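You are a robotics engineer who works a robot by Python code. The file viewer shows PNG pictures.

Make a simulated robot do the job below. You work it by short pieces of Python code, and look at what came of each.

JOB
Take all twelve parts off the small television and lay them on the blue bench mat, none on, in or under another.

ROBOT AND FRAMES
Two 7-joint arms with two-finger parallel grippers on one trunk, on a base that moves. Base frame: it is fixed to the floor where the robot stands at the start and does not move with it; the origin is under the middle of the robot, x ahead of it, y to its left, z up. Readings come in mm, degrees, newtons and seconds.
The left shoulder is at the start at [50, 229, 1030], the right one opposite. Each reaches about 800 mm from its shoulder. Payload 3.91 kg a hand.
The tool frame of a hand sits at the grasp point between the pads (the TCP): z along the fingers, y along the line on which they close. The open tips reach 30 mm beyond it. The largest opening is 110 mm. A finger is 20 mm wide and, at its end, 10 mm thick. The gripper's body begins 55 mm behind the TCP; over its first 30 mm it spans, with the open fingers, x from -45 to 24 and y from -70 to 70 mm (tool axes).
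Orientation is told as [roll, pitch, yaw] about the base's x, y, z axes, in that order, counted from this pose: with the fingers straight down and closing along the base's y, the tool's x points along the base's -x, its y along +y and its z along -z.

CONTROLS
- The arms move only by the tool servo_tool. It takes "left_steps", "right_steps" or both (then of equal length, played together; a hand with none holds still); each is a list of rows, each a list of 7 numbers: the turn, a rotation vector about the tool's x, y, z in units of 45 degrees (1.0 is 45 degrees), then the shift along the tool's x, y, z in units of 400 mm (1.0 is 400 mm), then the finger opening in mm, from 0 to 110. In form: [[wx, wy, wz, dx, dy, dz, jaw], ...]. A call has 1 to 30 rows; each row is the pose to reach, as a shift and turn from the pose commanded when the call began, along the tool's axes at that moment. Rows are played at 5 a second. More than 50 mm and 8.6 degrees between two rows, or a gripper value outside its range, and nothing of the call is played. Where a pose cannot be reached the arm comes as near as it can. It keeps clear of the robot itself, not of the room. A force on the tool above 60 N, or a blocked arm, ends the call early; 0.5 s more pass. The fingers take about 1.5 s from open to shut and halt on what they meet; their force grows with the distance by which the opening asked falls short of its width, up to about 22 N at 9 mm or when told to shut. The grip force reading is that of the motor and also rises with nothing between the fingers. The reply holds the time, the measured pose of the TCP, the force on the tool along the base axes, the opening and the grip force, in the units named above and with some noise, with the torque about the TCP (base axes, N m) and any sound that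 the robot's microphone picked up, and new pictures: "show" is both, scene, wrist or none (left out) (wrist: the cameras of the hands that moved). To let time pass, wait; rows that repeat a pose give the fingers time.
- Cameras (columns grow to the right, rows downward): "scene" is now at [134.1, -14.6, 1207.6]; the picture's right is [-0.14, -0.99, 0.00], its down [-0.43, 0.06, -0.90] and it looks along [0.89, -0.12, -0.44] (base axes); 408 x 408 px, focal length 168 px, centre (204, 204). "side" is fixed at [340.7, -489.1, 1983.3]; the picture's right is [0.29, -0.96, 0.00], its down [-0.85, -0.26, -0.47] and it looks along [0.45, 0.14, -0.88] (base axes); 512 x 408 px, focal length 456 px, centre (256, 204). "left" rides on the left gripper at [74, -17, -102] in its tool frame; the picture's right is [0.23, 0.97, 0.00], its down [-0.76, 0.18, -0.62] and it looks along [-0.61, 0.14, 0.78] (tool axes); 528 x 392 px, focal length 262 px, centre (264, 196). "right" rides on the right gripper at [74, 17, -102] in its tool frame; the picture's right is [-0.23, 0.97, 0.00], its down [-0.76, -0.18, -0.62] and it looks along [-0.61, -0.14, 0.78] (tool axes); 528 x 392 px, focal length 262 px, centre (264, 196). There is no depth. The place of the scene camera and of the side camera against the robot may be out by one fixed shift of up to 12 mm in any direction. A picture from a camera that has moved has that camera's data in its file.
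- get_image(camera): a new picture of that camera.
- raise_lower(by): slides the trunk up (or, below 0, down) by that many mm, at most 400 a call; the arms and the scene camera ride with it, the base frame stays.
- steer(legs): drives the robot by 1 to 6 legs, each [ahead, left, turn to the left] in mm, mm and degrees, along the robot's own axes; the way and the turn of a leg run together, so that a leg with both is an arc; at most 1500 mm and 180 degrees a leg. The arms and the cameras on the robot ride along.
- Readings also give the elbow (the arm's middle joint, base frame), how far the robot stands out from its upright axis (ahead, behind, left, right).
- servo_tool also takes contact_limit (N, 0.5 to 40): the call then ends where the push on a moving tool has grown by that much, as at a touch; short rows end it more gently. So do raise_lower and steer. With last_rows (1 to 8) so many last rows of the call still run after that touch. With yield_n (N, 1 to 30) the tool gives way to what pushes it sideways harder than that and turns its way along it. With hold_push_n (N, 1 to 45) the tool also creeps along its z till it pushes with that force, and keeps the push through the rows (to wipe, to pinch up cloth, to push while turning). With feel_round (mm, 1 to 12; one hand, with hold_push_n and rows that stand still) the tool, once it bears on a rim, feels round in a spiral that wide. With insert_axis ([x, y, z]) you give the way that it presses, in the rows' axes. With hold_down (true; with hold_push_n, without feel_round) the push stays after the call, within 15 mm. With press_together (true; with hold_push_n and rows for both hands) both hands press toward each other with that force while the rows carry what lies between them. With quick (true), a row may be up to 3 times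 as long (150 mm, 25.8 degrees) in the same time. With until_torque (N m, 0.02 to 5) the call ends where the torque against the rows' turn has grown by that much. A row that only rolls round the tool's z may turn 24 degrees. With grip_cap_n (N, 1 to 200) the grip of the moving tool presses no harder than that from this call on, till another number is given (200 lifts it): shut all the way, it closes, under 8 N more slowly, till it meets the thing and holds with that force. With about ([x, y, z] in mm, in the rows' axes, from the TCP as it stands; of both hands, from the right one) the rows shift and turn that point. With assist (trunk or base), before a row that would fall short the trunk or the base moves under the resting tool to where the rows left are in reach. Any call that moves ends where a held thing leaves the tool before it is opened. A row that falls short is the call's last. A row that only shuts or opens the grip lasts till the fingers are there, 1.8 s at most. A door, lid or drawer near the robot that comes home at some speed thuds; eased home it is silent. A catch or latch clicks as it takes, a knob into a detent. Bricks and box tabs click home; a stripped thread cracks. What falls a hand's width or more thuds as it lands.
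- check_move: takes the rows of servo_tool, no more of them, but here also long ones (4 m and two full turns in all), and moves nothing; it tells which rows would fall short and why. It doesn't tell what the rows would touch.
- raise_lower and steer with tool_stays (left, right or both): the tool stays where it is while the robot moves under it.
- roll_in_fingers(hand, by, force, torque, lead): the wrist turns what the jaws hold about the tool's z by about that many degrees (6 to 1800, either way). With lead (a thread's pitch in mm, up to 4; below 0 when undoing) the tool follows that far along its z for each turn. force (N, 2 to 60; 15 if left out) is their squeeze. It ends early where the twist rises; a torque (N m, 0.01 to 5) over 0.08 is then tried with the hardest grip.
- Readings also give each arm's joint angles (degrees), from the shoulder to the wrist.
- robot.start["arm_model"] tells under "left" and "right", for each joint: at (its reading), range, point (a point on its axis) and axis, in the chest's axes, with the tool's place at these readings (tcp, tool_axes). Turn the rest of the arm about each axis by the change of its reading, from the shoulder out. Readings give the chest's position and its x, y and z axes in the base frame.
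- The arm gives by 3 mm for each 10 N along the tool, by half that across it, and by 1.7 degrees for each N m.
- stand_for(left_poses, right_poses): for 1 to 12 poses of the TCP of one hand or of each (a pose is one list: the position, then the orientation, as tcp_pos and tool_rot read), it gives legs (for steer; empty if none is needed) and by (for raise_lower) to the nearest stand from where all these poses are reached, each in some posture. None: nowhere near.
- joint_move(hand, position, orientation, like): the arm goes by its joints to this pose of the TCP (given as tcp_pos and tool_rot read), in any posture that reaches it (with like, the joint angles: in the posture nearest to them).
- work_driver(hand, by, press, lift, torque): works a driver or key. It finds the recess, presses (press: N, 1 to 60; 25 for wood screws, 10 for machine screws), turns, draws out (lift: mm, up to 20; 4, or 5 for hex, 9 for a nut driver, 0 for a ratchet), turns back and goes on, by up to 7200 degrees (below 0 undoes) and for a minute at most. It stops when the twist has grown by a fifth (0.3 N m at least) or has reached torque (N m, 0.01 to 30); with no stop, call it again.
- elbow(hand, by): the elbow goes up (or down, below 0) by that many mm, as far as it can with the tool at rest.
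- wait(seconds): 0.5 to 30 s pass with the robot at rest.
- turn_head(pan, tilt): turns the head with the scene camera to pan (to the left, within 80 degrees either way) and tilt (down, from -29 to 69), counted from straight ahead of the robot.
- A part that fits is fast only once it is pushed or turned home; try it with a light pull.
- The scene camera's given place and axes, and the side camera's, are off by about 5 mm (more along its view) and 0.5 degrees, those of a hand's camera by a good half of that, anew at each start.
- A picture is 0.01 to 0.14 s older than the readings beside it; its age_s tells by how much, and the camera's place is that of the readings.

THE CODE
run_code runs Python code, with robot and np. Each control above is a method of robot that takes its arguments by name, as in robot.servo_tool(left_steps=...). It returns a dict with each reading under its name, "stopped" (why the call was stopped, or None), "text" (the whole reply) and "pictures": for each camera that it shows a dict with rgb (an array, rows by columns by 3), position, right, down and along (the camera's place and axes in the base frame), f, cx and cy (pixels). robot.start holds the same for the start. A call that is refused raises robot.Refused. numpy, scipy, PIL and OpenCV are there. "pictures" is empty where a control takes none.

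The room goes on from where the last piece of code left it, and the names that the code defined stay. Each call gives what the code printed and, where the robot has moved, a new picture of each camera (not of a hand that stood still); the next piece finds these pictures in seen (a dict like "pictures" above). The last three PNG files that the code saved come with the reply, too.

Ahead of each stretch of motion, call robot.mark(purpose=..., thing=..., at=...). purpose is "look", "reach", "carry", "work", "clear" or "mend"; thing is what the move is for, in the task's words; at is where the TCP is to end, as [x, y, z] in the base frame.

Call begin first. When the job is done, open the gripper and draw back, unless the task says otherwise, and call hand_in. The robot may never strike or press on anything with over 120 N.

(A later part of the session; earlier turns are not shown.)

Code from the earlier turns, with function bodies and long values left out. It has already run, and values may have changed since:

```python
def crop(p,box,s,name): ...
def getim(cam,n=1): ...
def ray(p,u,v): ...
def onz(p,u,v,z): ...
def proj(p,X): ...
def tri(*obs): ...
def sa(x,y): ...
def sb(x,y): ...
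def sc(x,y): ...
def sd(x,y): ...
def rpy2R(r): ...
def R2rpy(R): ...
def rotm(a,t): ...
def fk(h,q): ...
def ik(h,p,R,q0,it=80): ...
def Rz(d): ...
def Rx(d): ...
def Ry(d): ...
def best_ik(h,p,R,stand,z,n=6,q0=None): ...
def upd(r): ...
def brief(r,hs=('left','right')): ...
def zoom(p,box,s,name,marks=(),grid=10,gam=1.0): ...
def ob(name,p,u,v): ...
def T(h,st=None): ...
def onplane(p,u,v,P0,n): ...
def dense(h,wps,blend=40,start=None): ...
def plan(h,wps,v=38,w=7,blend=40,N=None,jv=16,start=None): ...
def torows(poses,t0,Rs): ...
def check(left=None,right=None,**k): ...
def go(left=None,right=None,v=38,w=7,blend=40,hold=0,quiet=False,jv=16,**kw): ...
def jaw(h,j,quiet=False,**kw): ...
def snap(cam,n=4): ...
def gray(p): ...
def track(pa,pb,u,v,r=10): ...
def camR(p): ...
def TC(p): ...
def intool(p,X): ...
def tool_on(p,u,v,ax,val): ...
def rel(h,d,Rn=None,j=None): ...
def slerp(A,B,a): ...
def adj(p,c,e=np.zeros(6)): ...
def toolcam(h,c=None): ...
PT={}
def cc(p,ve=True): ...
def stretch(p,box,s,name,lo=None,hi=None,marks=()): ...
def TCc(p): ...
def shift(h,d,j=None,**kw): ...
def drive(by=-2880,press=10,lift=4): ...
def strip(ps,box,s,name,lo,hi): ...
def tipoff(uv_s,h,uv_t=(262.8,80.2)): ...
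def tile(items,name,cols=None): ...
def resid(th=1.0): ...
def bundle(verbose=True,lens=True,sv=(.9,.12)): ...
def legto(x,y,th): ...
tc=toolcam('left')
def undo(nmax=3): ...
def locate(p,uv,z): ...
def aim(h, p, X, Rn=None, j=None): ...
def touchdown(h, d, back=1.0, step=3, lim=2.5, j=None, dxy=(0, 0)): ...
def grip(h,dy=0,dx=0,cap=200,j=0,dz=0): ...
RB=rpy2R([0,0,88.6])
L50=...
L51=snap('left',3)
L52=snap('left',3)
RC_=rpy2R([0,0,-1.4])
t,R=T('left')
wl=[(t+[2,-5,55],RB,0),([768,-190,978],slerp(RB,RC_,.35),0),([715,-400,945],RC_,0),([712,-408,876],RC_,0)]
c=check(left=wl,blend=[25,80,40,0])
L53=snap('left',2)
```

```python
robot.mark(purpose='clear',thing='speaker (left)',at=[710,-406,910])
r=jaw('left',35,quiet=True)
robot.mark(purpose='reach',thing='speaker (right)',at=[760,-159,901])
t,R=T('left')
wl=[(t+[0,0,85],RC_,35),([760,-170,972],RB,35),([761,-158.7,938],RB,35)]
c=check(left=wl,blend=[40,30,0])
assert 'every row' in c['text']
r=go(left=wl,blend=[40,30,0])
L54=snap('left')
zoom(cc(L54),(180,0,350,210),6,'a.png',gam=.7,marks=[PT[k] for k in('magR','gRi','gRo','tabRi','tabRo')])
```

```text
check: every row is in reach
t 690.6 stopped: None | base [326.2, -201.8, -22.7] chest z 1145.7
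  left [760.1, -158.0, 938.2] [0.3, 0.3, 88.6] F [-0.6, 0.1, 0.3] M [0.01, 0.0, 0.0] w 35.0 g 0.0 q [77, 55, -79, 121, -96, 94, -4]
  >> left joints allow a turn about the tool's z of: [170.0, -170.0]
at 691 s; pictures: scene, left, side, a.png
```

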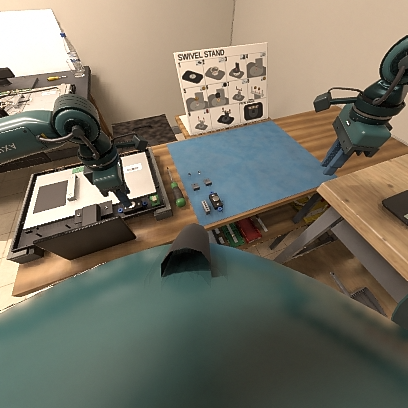

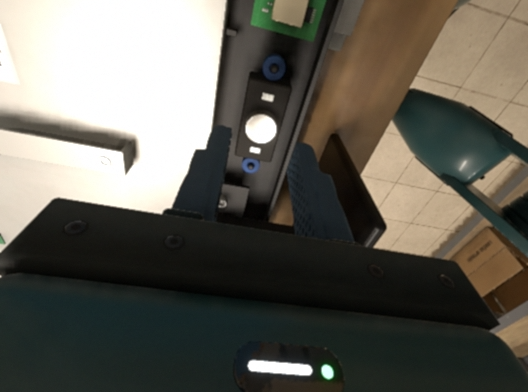

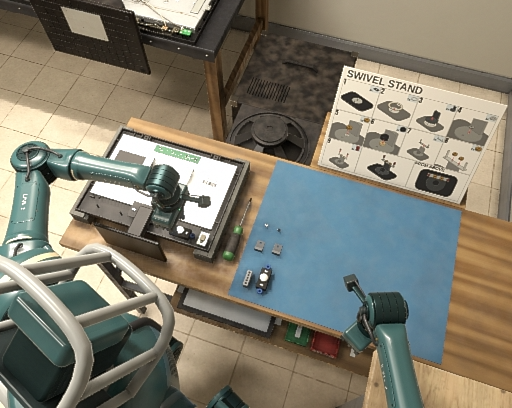

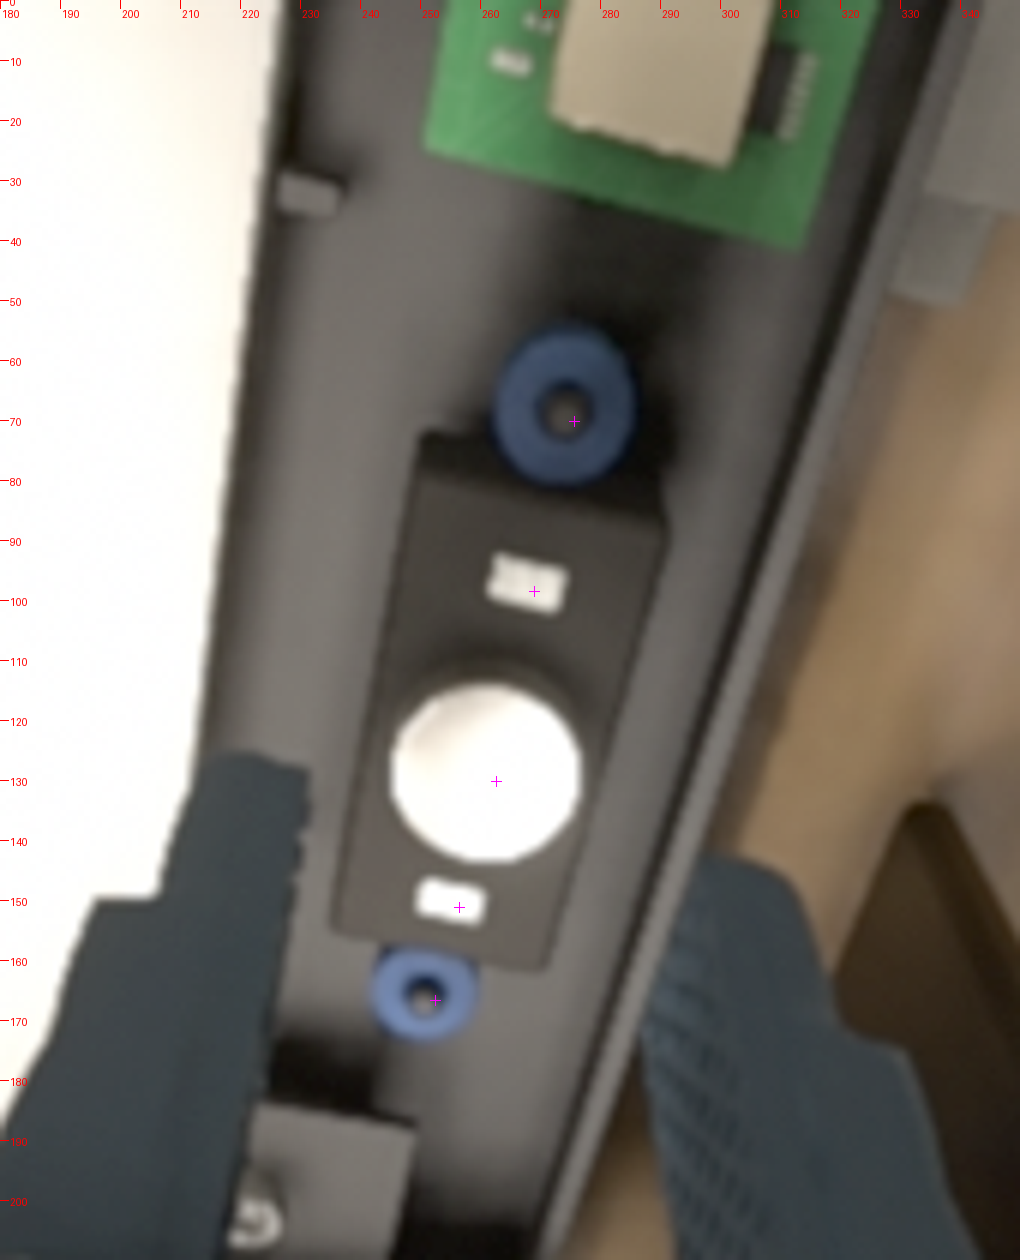

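```python
X,xt=locate(L54,(261.2,128.7),883.5);print(X,xt,TC(L54)[0])
r=touchdown('left',37,back=0,dxy=(xt[0]*.7,xt[1]*.7),step=5,lim=3,j=35)
L55=snap('left',2);print(TC(L55)[0])
r=grip('left',cap=200,dz=-0.4 if r['stopped'] else 0)
robot.mark(purpose='work',thing='speaker (right)',at=[761,-159,922])
r=go(left=[rel('left',[0,0,-20])],v=4,contact_limit=18)
L56=snap('left',2);tile([(L55,(190,50,340,220),4,.7),(L56,(190,50,340,220),4,.7)],'a.png')
```

```text
[ 761.49 -159.82  883.5 ] [ 1.8  -0.43 55.16] [ 761.38 -157.93  938.66]
t 693.0 stopped: stopped in row 8 (left hand): the force on the tool changed by as much as was asked; the commanded pose now lies on the row's line, as far along as the tool got | base [326.2, -201.8, -22.7] chest z 1145.7
  left [761.0, -160.9, 901.4] [0.4, 0.3, 88.6] F [0.7, 1.8, 1.9] M [0.01, 0.02, -0.03] w 34.9 g 0.0 q [73, 54, -81, 120, -101, 90, -4]
  >> left joints allow a turn about the tool's z of: [170.0, -180.0]
  >> stopped in row 8 (left hand): the force on the tool changed by as much as was asked; the commanded pose now lies on the row's line, as far along as the tool got
[ 761.77 -158.27  901.6 ]
t 693.7 stopped: None | base [326.2, -201.8, -22.7] chest z 1145.7
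  left [760.6, -161.0, 901.5] [0.4, 0.2, 88.5] F [-0.5, 1.4, 3.1] M [0.02, 0.02, 0.03] w 27.0 g 22.4 q [73, 54, -81, 120, -100, 91, -4]
  >> left joints allow a turn about the tool's z of: [170.0, -180.0]
t 695.5 stopped: None | base [326.2, -201.8, -22.7] chest z 1145.6
  left [761.3, -159.6, 920.4] [0.4, 0.3, 88.5] F [0.2, 0.7, -0.4] M [-0.02, -0.02, -0.01] w 27.0 g 21.9 q [75, 54, -80, 120, -98, 93, -4]
  >> left joints allow a turn about the tool's z of: [160.0, -180.0]
  >> heard: pop
at 696 s; pictures: scene, left, side, a.png
```

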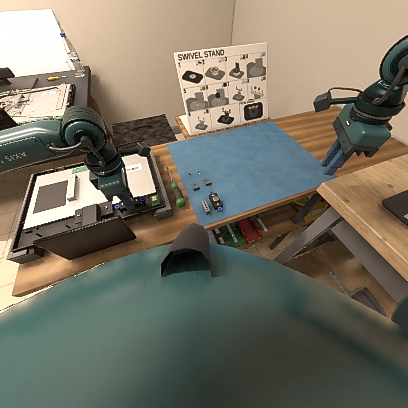

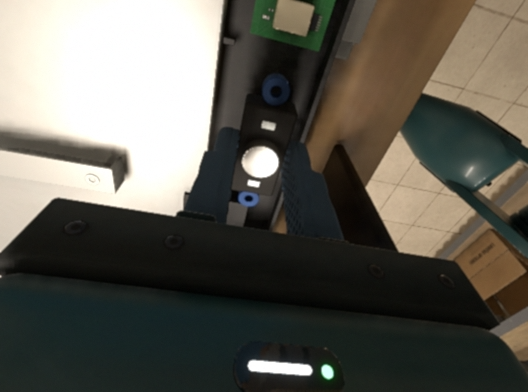

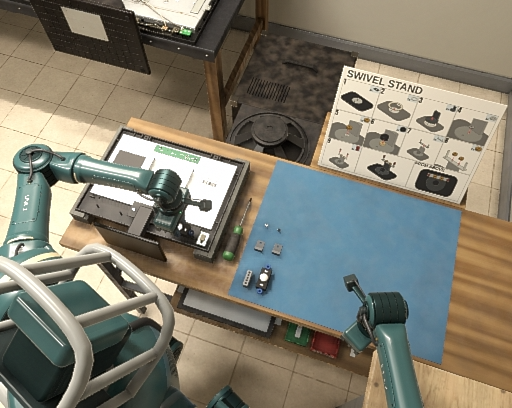

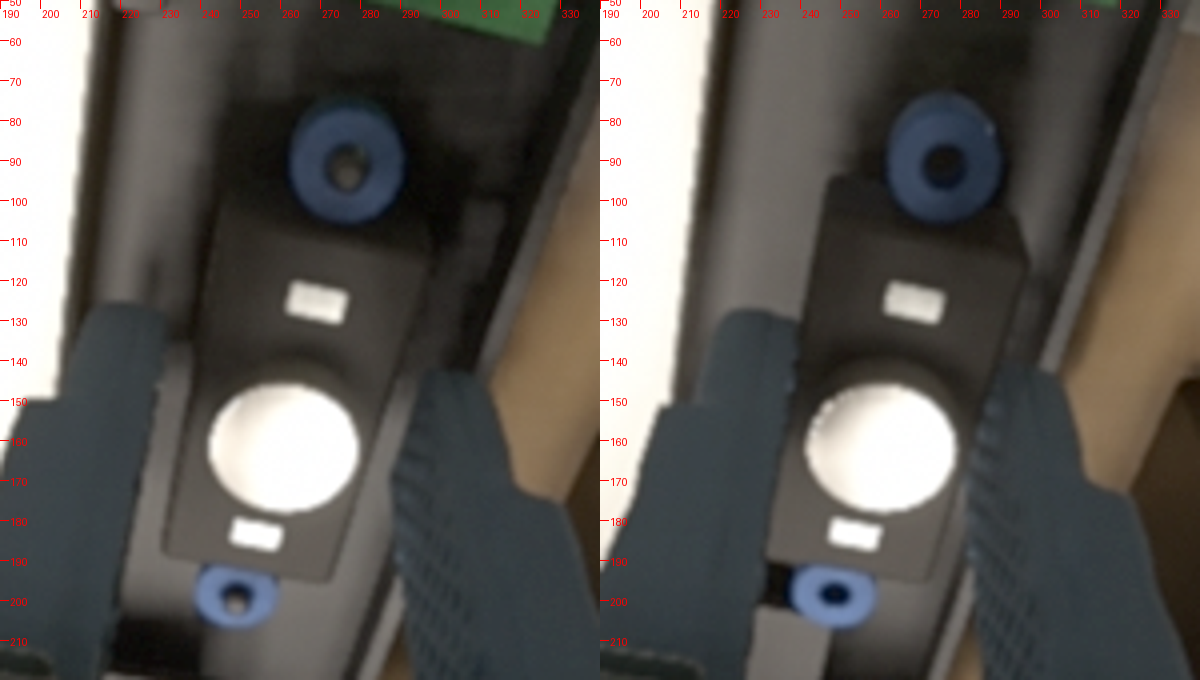

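```python
robot.mark(purpose='carry',thing='speaker (right)',at=[712,-458,865])
t,R=T('left')
wl=[(t+[0,-8,40],RB,0),([716,-450,945],RC_,0),([712,-458,872],RC_,0)]
c=check(left=wl,blend=[22,45,0])
assert 'every row' in c['text']
r=go(left=wl,blend=[22,45,0],quiet=True)
r=touchdown('left',14,back=0)
L57=snap('left',2);zoom(cc(L57),(120,0,400,230),3,'b.png',gam=.7)
assert r['stopped']
robot.mark(purpose='clear',thing='speaker (right)',at=[712,-458,910])
r=jaw('left',35,quiet=True)
robot.mark(purpose='reach',thing='small green board',at=[759,-224,904])
t,R=T('left')
r=go(left=[(t+[0,0,80],RC_,35),([757,-235,955],RC_,26),([759,-224,933],RC_,26)],blend=[40,22,0])
L58=snap('left')
zoom(cc(L58),(200,70,330,200),8,'a.png',gam=.8,marks=[PT[k] for k in('ir1','ir2','ir3','ir4')])
```

```text
check: every row is in reach
t 700.7 stopped: stopped in row 4 (left hand): the force on the tool changed by as much as was asked; the commanded pose now lies on the row's line, as far along as the tool got | base [326.2, -201.8, -22.7] chest z 1145.6
  left [711.8, -457.4, 863.0] [0.3, -0.4, -1.2] F [-0.5, 0.5, 0.3] M [-0.02, 0.02, -0.01] w 27.0 g 21.8 q [77, -4, -90, 70, -102, 87, -85]
  >> left joints allow a turn about the tool's z of: [80.0, -280.0]
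  >> stopped in row 4 (left hand): the force on the tool changed by as much as was asked; the commanded pose now lies on the row's line, as far along as the tool got
t 703.9 stopped: None | base [326.2, -201.8, -22.7] chest z 1145.6
  left [756.6, -225.9, 934.3] [0.0, -0.2, -1.7] F [-0.5, 0.3, 0.1] M [0.04, 0.02, -0.02] w 27.0 g 0.1 q [81, 42, -83, 113, -96, 93, -88]
  >> left joints allow a turn about the tool's z of: [80.0, -260.0]
at 704 s; pictures: scene, left, side, b.png, a.png
```

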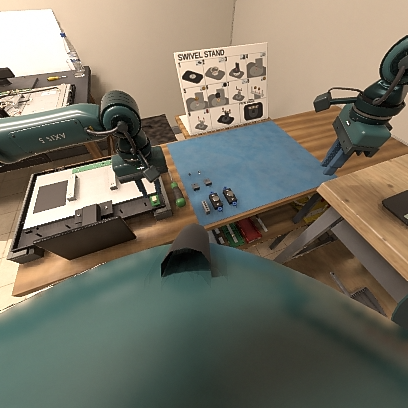

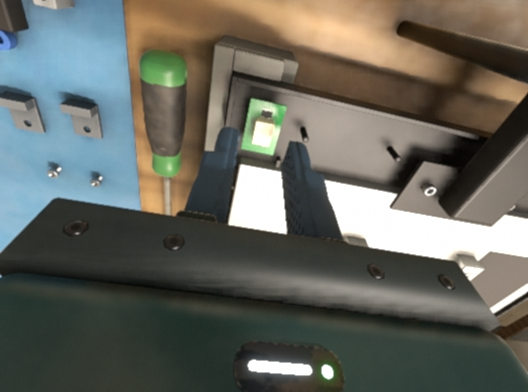

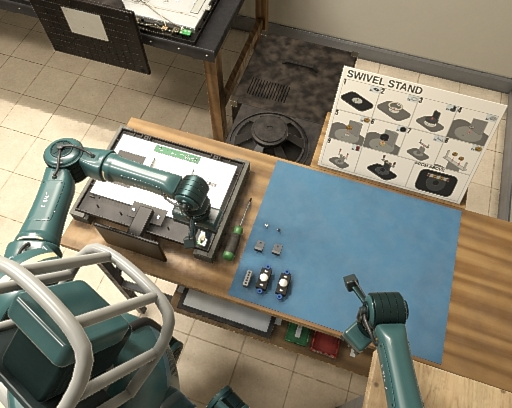

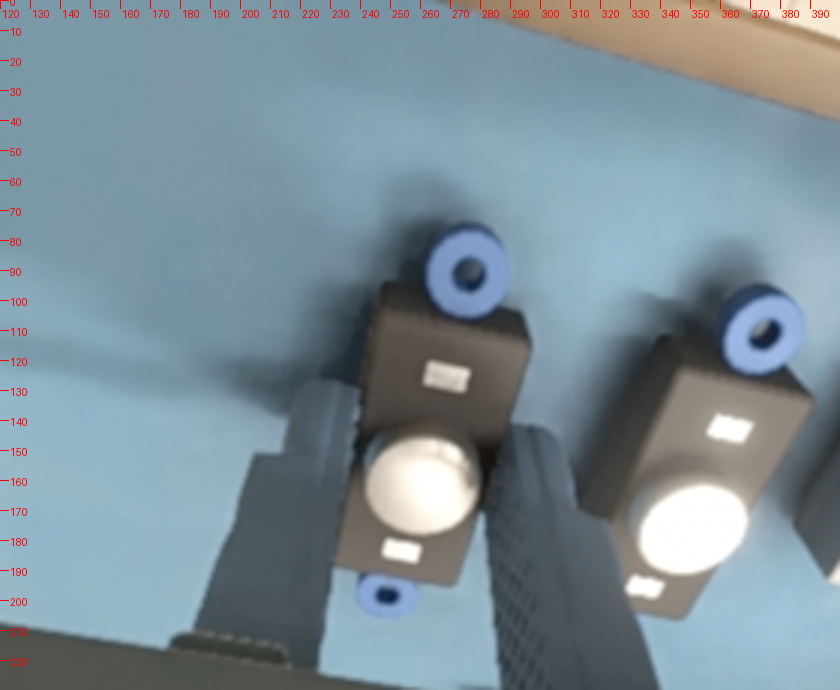

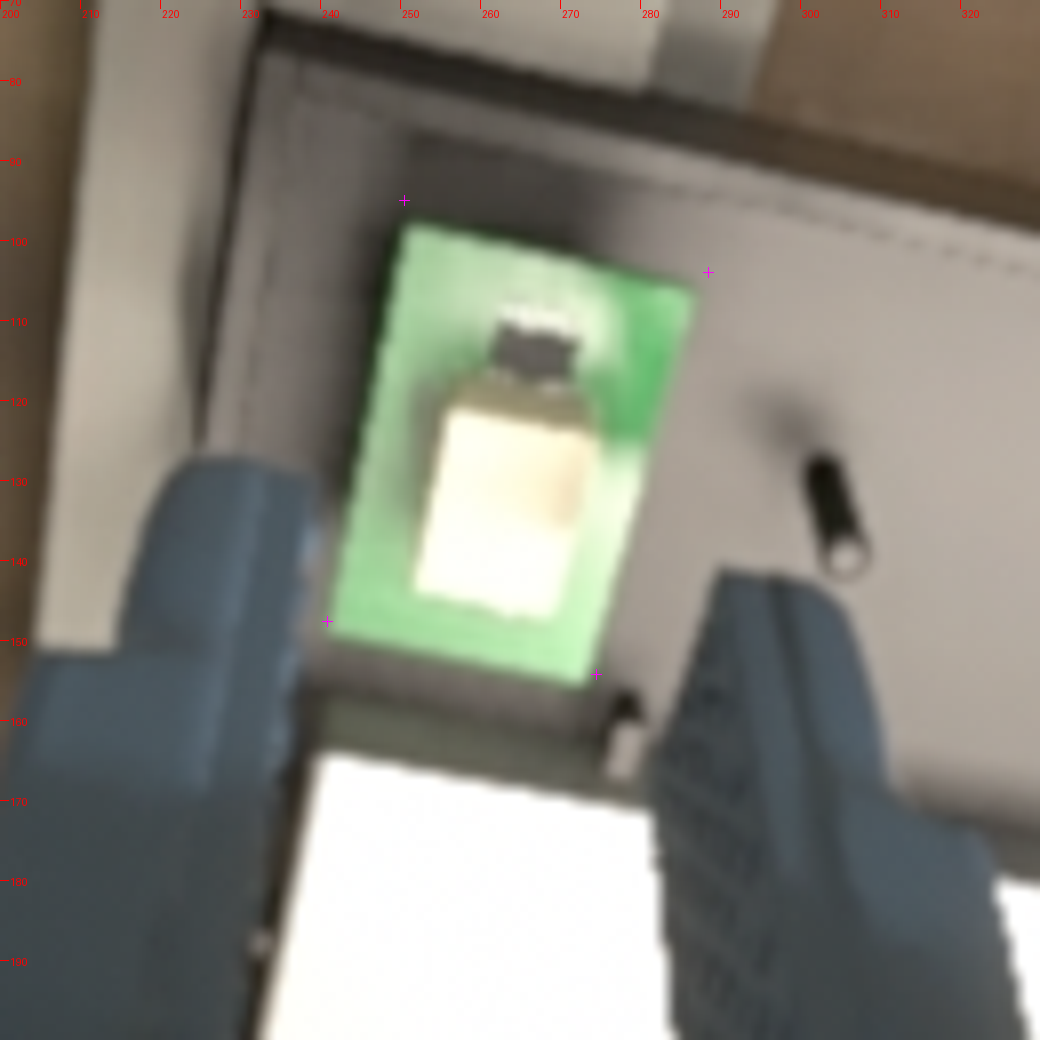

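```python
print('pcb',tri((cc(L58),273.2,155.8),(cc(L54),250.5,24.7)),tri((cc(L58),287,106.5),(cc(L54),313.5,41.5)))
print('block',tri((cc(L58),268.7,147.3),(cc(L54),271.7,19.3)),tri((cc(L58),274.8,124.5),(cc(L54),301.7,28)))
X,xt=locate(L58,(263.1,134),881);print(X,xt,TC(L58)[0])
print([locate(L58,uv,881)[1] for uv in [(255.7,120.8),(274.8,124.5),(268.7,147.3),(251.8,143.8)]])
```

```text
pcb (array([ 777.84, -213.1 ,  875.35]), [0.3, 0.3]) (array([ 741.93, -212.19,  874.57]), [0.3, 0.3])
block (array([ 767.59, -218.49,  883.44]), [0.1, 0.1]) (array([ 751.53, -217.93,  882.95]), [0.1, 0.1])
[ 760.15 -223.61  881.  ] [-0.72  1.41 53.42] [ 759.11 -225.09  934.41]
[array([ 6.94, -5.1 , 53.37]), array([ 7.26,  7.17, 53.39]), array([-9.27,  7.22, 53.47]), array([-9.25, -4.34, 53.45])]
at 704 s; pictures: none, as the robot has not moved
```

```python
X,xt=locate(L58,(263.1,134),883)
r=touchdown('left',29,back=0,dxy=(xt[0]*.7,xt[1]*.7),step=5,lim=3,j=21)
L59=snap('left',2);print(TC(L59)[0])
r=grip('left',cap=200,dz=-0.7 if r['stopped'] else 0)
robot.mark(purpose='work',thing='small green board',at=[760,-224,925])
r=go(left=[rel('left',[0,0,-20])],v=4,contact_limit=18)
L60=snap('left',2);tile([(L59,(190,70,340,220),4,.7),(L60,(190,70,340,220),4,.7)],'a.png')
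```

```text
t 705.5 stopped: None | base [326.2, -201.8, -22.7] chest z 1145.7
  left [758.9, -225.3, 906.1] [0.1, -0.2, -1.7] F [0.0, 0.2, 0.0] M [0.01, 0.01, -0.01] w 20.8 g 0.1 q [78, 42, -85, 113, -99, 91, -88]
  >> left joints allow a turn about the tool's z of: [80.0, -270.0]
[ 757.24 -223.95  906.39]
t 706.3 stopped: None | base [326.2, -201.8, -22.7] chest z 1145.6
  left [759.2, -225.1, 906.1] [-0.3, 0.0, -1.7] F [0.6, 0.8, 0.1] M [0.02, -0.01, 0.03] w 11.0 g 21.9 q [78, 42, -85, 113, -99, 90, -88]
  >> left joints allow a turn about the tool's z of: [80.0, -270.0]
t 708.2 stopped: None | base [326.2, -201.8, -22.7] chest z 1145.6
  left [760.3, -223.4, 924.8] [-0.3, 0.1, -1.7] F [-0.5, 0.6, -0.2] M [0.0, -0.02, -0.01] w 11.0 g 22.3 q [80, 42, -84, 113, -97, 92, -89]
  >> left joints allow a turn about the tool's z of: [80.0, -260.0]
  >> heard: pop
at 708 s; pictures: scene, left, side, a.png
```

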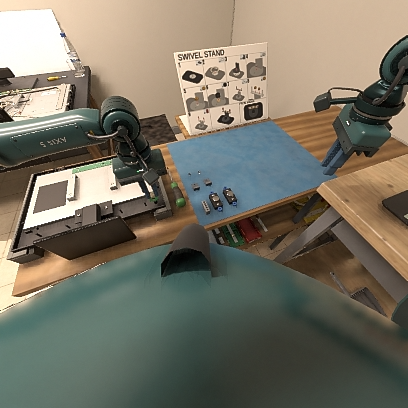

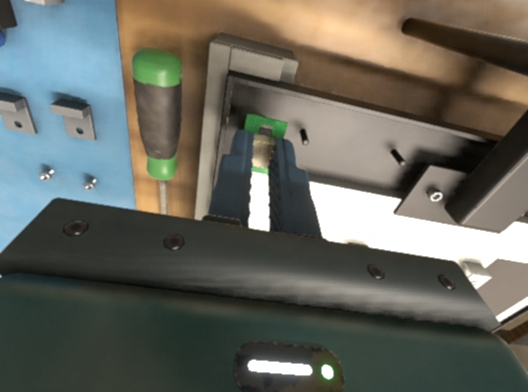

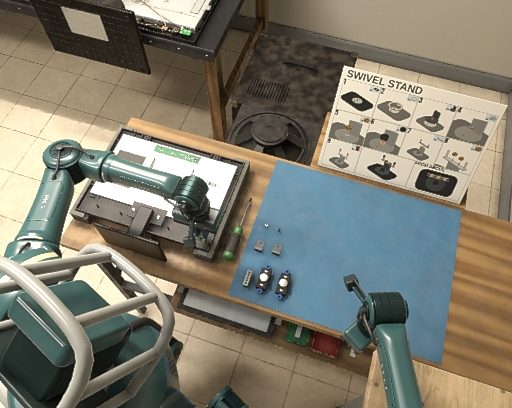

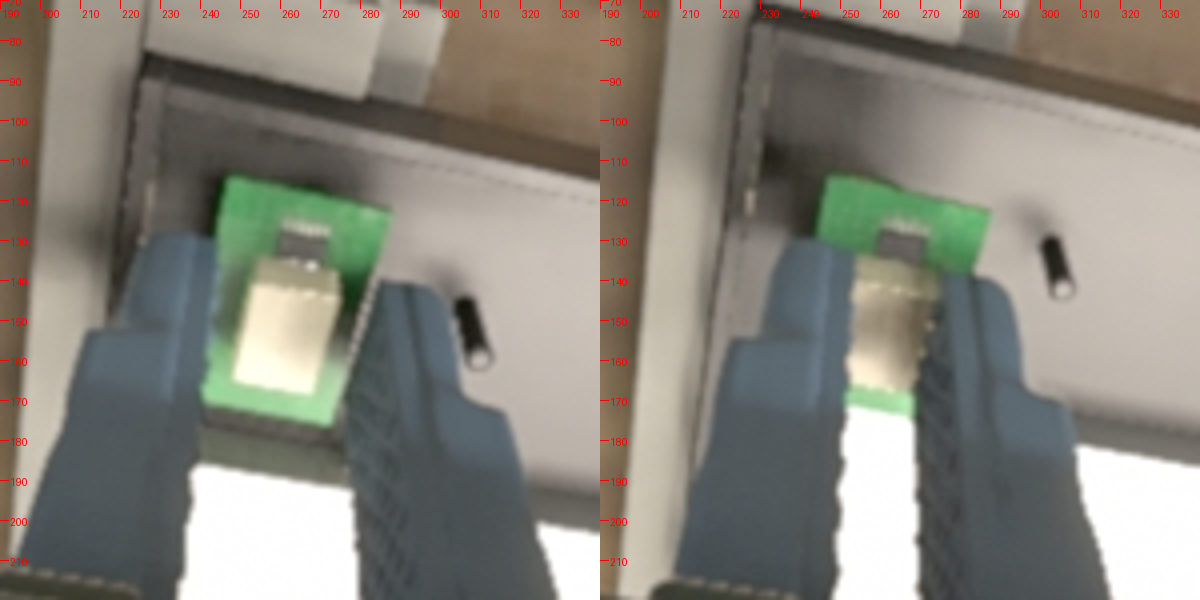

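```python
robot.mark(purpose='carry',thing='small green board',at=[803,-462,857])
t,R=T('left')
wl=[(t+[2,-8,35],RC_,0),([800,-452,935],RC_,0),([803,-462,873],RC_,0)]
c=check(left=wl,blend=[20,40,0])
assert 'every row' in c['text']
r=go(left=wl,blend=[20,40,0],quiet=True)
r=touchdown('left',22,back=0)
L61=snap('left',2);zoom(cc(L61),(120,0,400,230),3,'b.png',gam=.7)
assert r['stopped']
robot.mark(purpose='clear',thing='small green board',at=[803,-462,910])
r=jaw('left',22,quiet=True)
L62=snap('left',2);zoom(cc(L62),(120,0,400,230),3,'c.png',gam=.7)
```

```text
check: every row is in reach
t 712.8 stopped: stopped in row 7 (left hand): the force on the tool changed by as much as was asked; the commanded pose now lies on the row's line, as far along as the tool got | base [326.2, -201.8, -22.7] chest z 1145.6
  left [802.8, -463.5, 857.8] [0.2, 0.0, -1.3] F [0.5, -0.2, 0.0] M [0.01, -0.02, -0.04] w 11.0 g 22.3 q [78, -8, -88, 45, -101, 84, -105]
  >> left joints allow a turn about the tool's z of: [60.0, -280.0]
  >> stopped in row 7 (left hand): the force on the tool changed by as much as was asked; the commanded pose now lies on the row's line, as far along as the tool got
at 713 s; pictures: scene, left, side, b.png, c.png
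```

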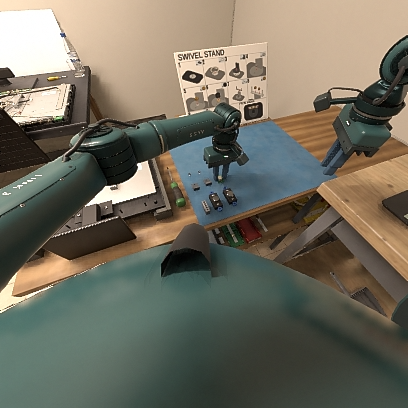

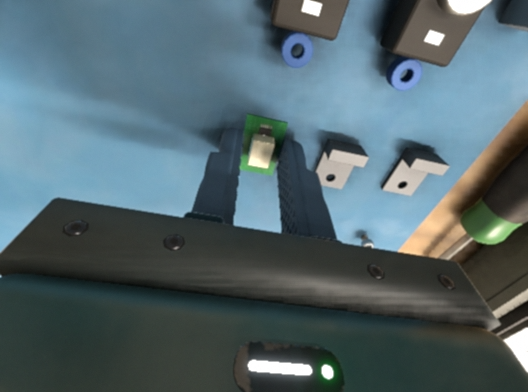

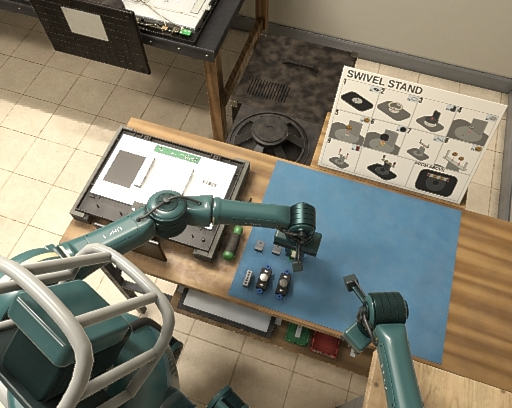

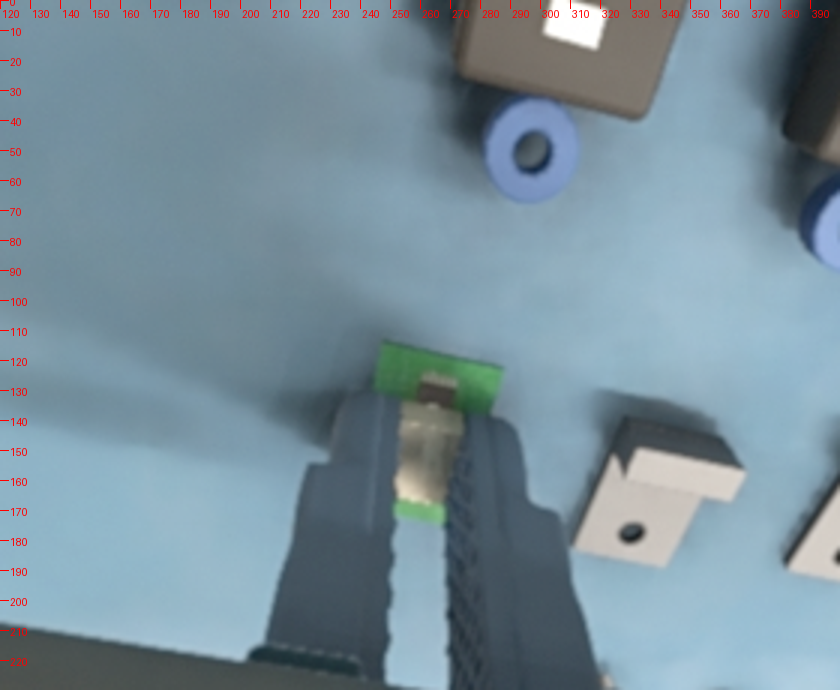

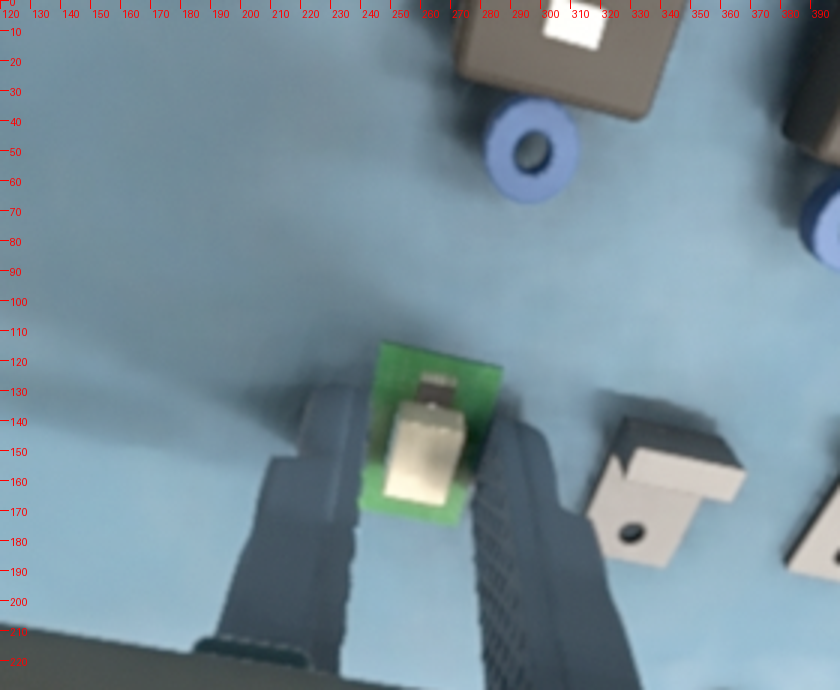

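```python
robot.mark(purpose='reach',thing='stand screw (right)',at=[779,-90,906])
t,R=T('left')
wl=[(t+[0,0,90],RC_,22),([780,-105,965],RB,18),([779.5,-90.4,925],RB,18)]
c=check(left=wl,blend=[45,30,0])
assert 'every row' in c['text']
r=go(left=wl,blend=[45,30,0])
L63=snap('left')
zoom(cc(L63),(200,80,320,200),8,'a.png',gam=.7,marks=[PT['scrR']+[0,0,3],PT['plFR'],PT['plNR']])
```

```text
check: every row is in reach
t 717.4 stopped: None | base [326.2, -201.8, -22.7] chest z 1145.6
  left [777.9, -90.8, 925.3] [0.0, 0.0, 88.3] F [0.1, -0.6, -0.3] M [0.02, 0.03, -0.01] w 18.6 g 0.0 q [75, 67, -79, 122, -96, 91, -15]
  >> left joints allow a turn about the tool's z of: [150.0, -180.0]
at 717 s; pictures: scene, left, side, a.png
```

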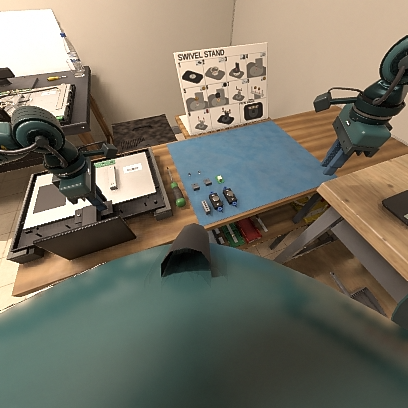

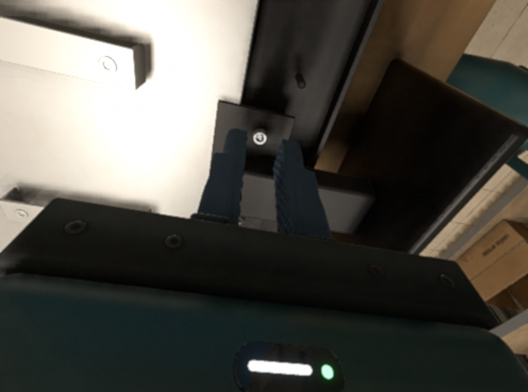

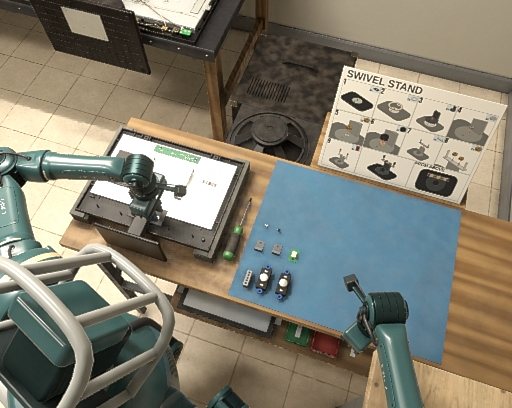

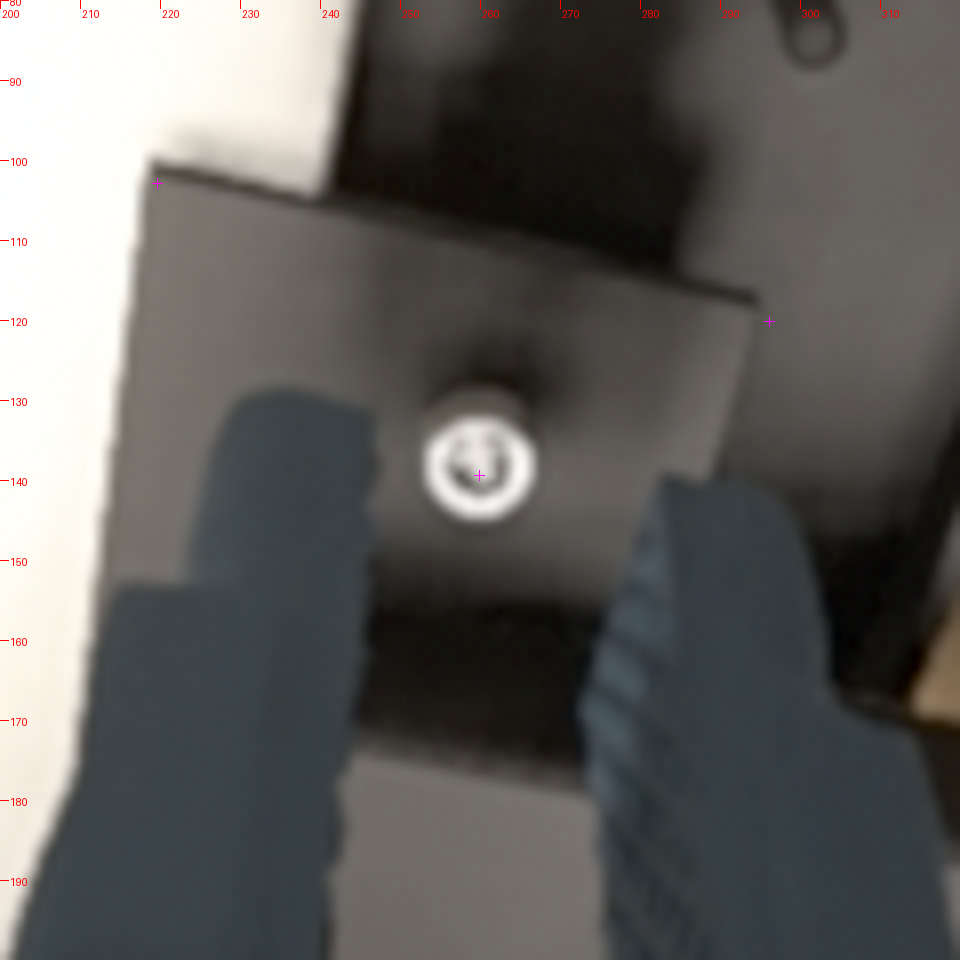

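```python
X,xt=locate(L63,(260,138.3),882);print(X,xt,TC(L63)[0])
r=touchdown('left',19.5,back=0,dxy=(xt[0]*.7,xt[1]*.7),step=4)
tch=bool(r['stopped'])
L64=snap('left',3);print(TC(L64)[0])
zoom(cc(L64),(210,110,320,220),7,'a.png',gam=.7,marks=[X])
```

```text
[779.25 -90.8  882.  ] [ 0.84 -0.9  43.09] [778.43 -89.97 925.1 ]
t 718.8 stopped: None | base [326.2, -201.8, -22.7] chest z 1145.6
  left [779.0, -90.0, 905.7] [0.0, 0.0, 88.3] F [0.5, 0.5, 0.2] M [0.0, 0.03, -0.01] w 18.6 g 0.0 q [73, 67, -80, 122, -99, 88, -15]
  >> left joints allow a turn about the tool's z of: [150.0, -180.0]
[779.75 -88.44 906.6 ]
at 719 s; pictures: scene, left, side, a.png
```

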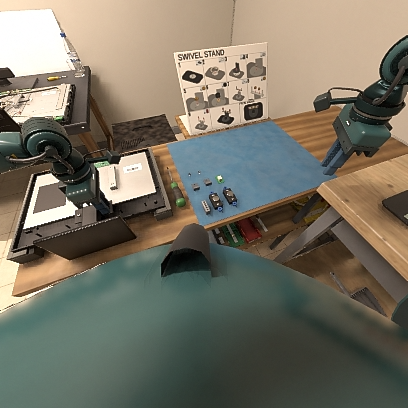

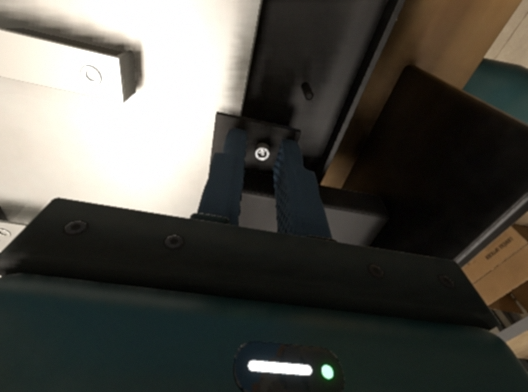

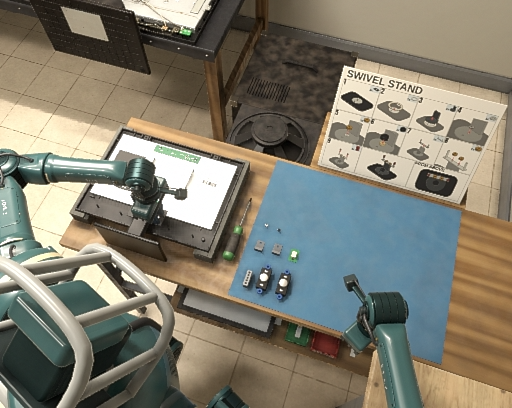

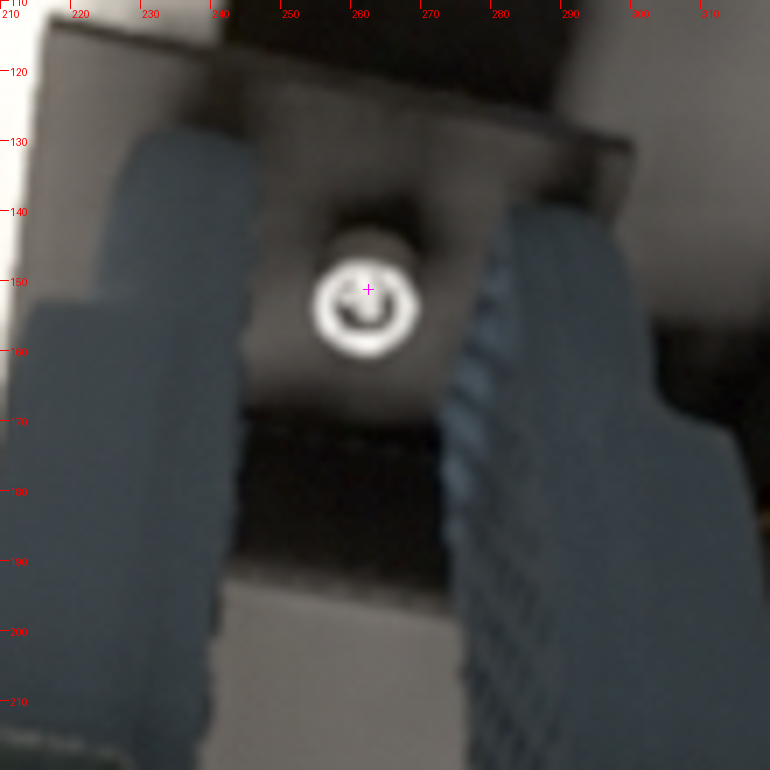

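```python
r=grip('left',dy=0.4,cap=12)
robot.mark(purpose='carry',thing='stand screw (right)',at=[856,-443,856])
r=go(left=[rel('left',[0,0,-14])],v=4,contact_limit=7)
L65=snap('left',2);zoom(cc(L65),(210,100,320,210),6,'a.png',gam=.7)
assert not r['stopped'] and 6<r['left_grip_width']<10
t,R=T('left')
wl=[(t+[2,-10,32],RB,0),([850,-430,935],RB,0),([856,-443,868],RB,0)]
c=check(left=wl[:-1]+[([856,-443,855],RB,0)],blend=[22,45,0])
if 'every row' in c['text']:
    r=go(left=wl,blend=[22,45,0],quiet=True)
    r=touchdown('left',16,back=0)
    L66=snap('left',2);zoom(cc(L66),(150,60,400,230),4,'b.png',gam=.7)
```

```text
t 719.9 stopped: None | base [326.2, -201.8, -22.7] chest z 1145.6
  left [778.9, -90.0, 905.7] [0.0, 0.0, 88.3] F [0.5, 0.3, -0.4] M [-0.01, -0.01, 0.01] w 8.2 g 14.6 q [73, 67, -80, 122, -99, 88, -15]
  >> left joints allow a turn about the tool's z of: [150.0, -180.0]
t 721.5 stopped: None | base [326.2, -201.8, -22.7] chest z 1145.6
  left [779.5, -88.9, 919.8] [0.0, 0.0, 88.3] F [0.6, 0.1, 0.6] M [-0.01, -0.02, 0.01] w 8.1 g 13.9 q [74, 67, -79, 122, -97, 90, -15]
  >> left joints allow a turn about the tool's z of: [150.0, -180.0]
check: every row is in reach
t 726.4 stopped: stopped in row 6 (left hand): the force on the tool changed by as much as was asked; the commanded pose now lies on the row's line, as far along as the tool got | base [326.2, -201.8, -22.7] chest z 1145.7
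  left [857.6, -444.2, 856.2] [0.0, 0.0, 89.0] F [0.2, 0.0, -0.4] M [-0.04, -0.02, 0.03] w 8.1 g 14.2 q [78, -9, -85, 32, -102, 84, -27]
  >> left joints allow a turn about the tool's z of: [140.0, -200.0]
  >> stopped in row 6 (left hand): the force on the tool changed by as much as was asked; the commanded pose now lies on the row's line, as far along as the tool got
at 726 s; pictures: scene, left, side, a.png, b.png
```

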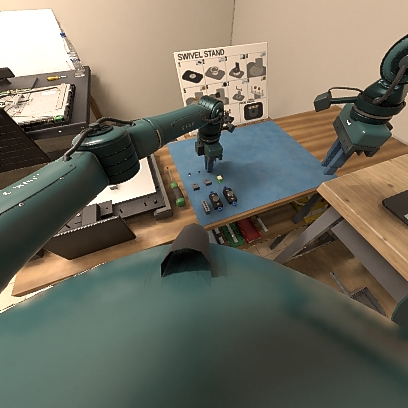

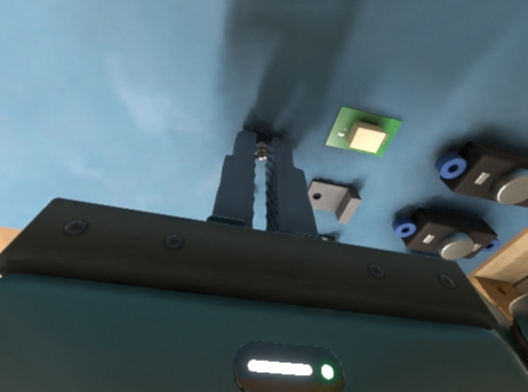

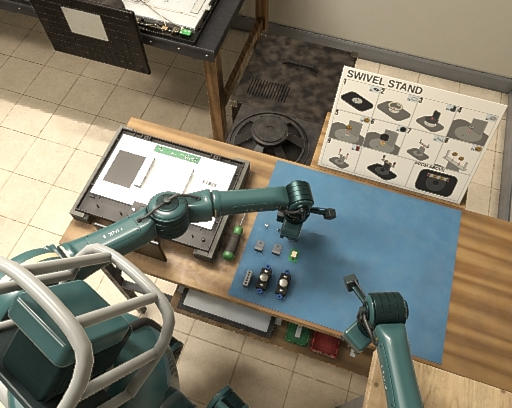

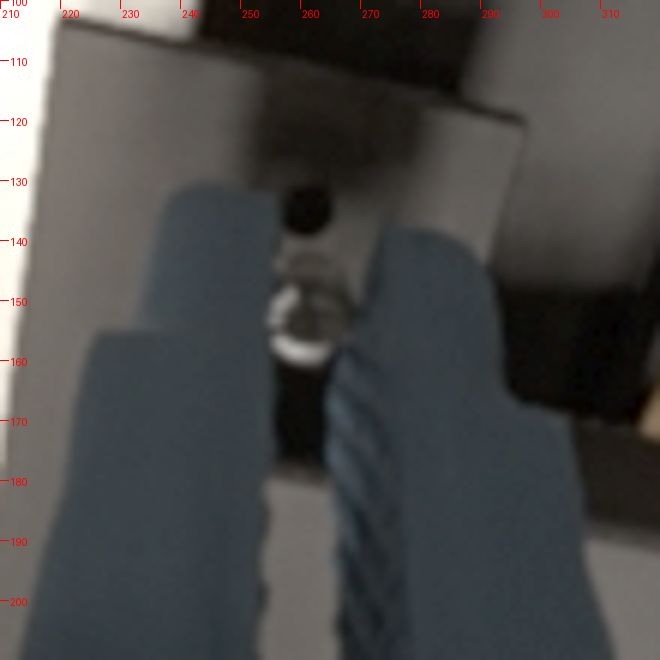

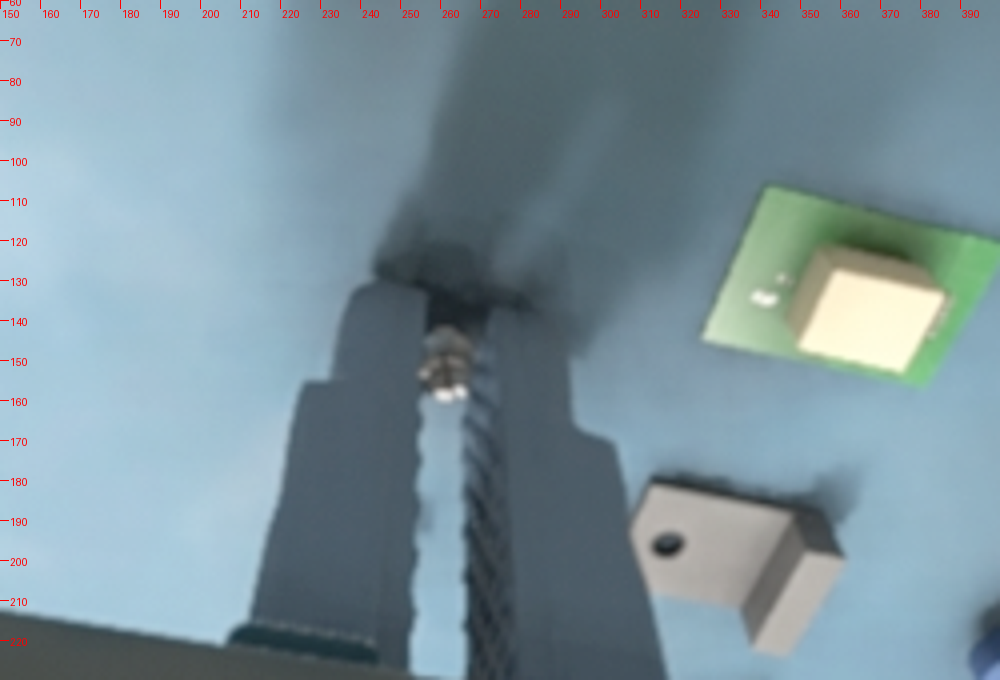

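```python
robot.mark(purpose='clear',thing='stand screw (right)',at=[857,-444,900])
r=jaw('left',18,quiet=True)
robot.mark(purpose='reach',thing='stand screw (left)',at=[781,-19,906])
t,R=T('left')
wl=[(t+[-6,4,85],RB,18),([783,-25,968],RB,18),([781,-19,925],RB,18)]
c=check(left=wl,blend=[45,24,0])
assert 'every row' in c['text']
r=go(left=wl,blend=[45,24,0])
L67=snap('left')
zoom(cc(L67),(200,80,320,200),8,'a.png',gam=.7,marks=[PT['scrL']+[0,0,1.5],PT['plFL']])
```

```text
check: every row is in reach
t 730.9 stopped: None | base [326.2, -201.8, -22.7] chest z 1145.8
  left [781.5, -20.1, 926.5] [0.2, -0.2, 88.5] F [0.6, 0.6, -1.2] M [-0.01, -0.01, 0.0] w 18.2 g 0.0 q [73, 80, -77, 124, -94, 89, -26]
  >> left joints allow a turn about the tool's z of: [140.0, -190.0]
at 731 s; pictures: scene, left, side, a.png
```

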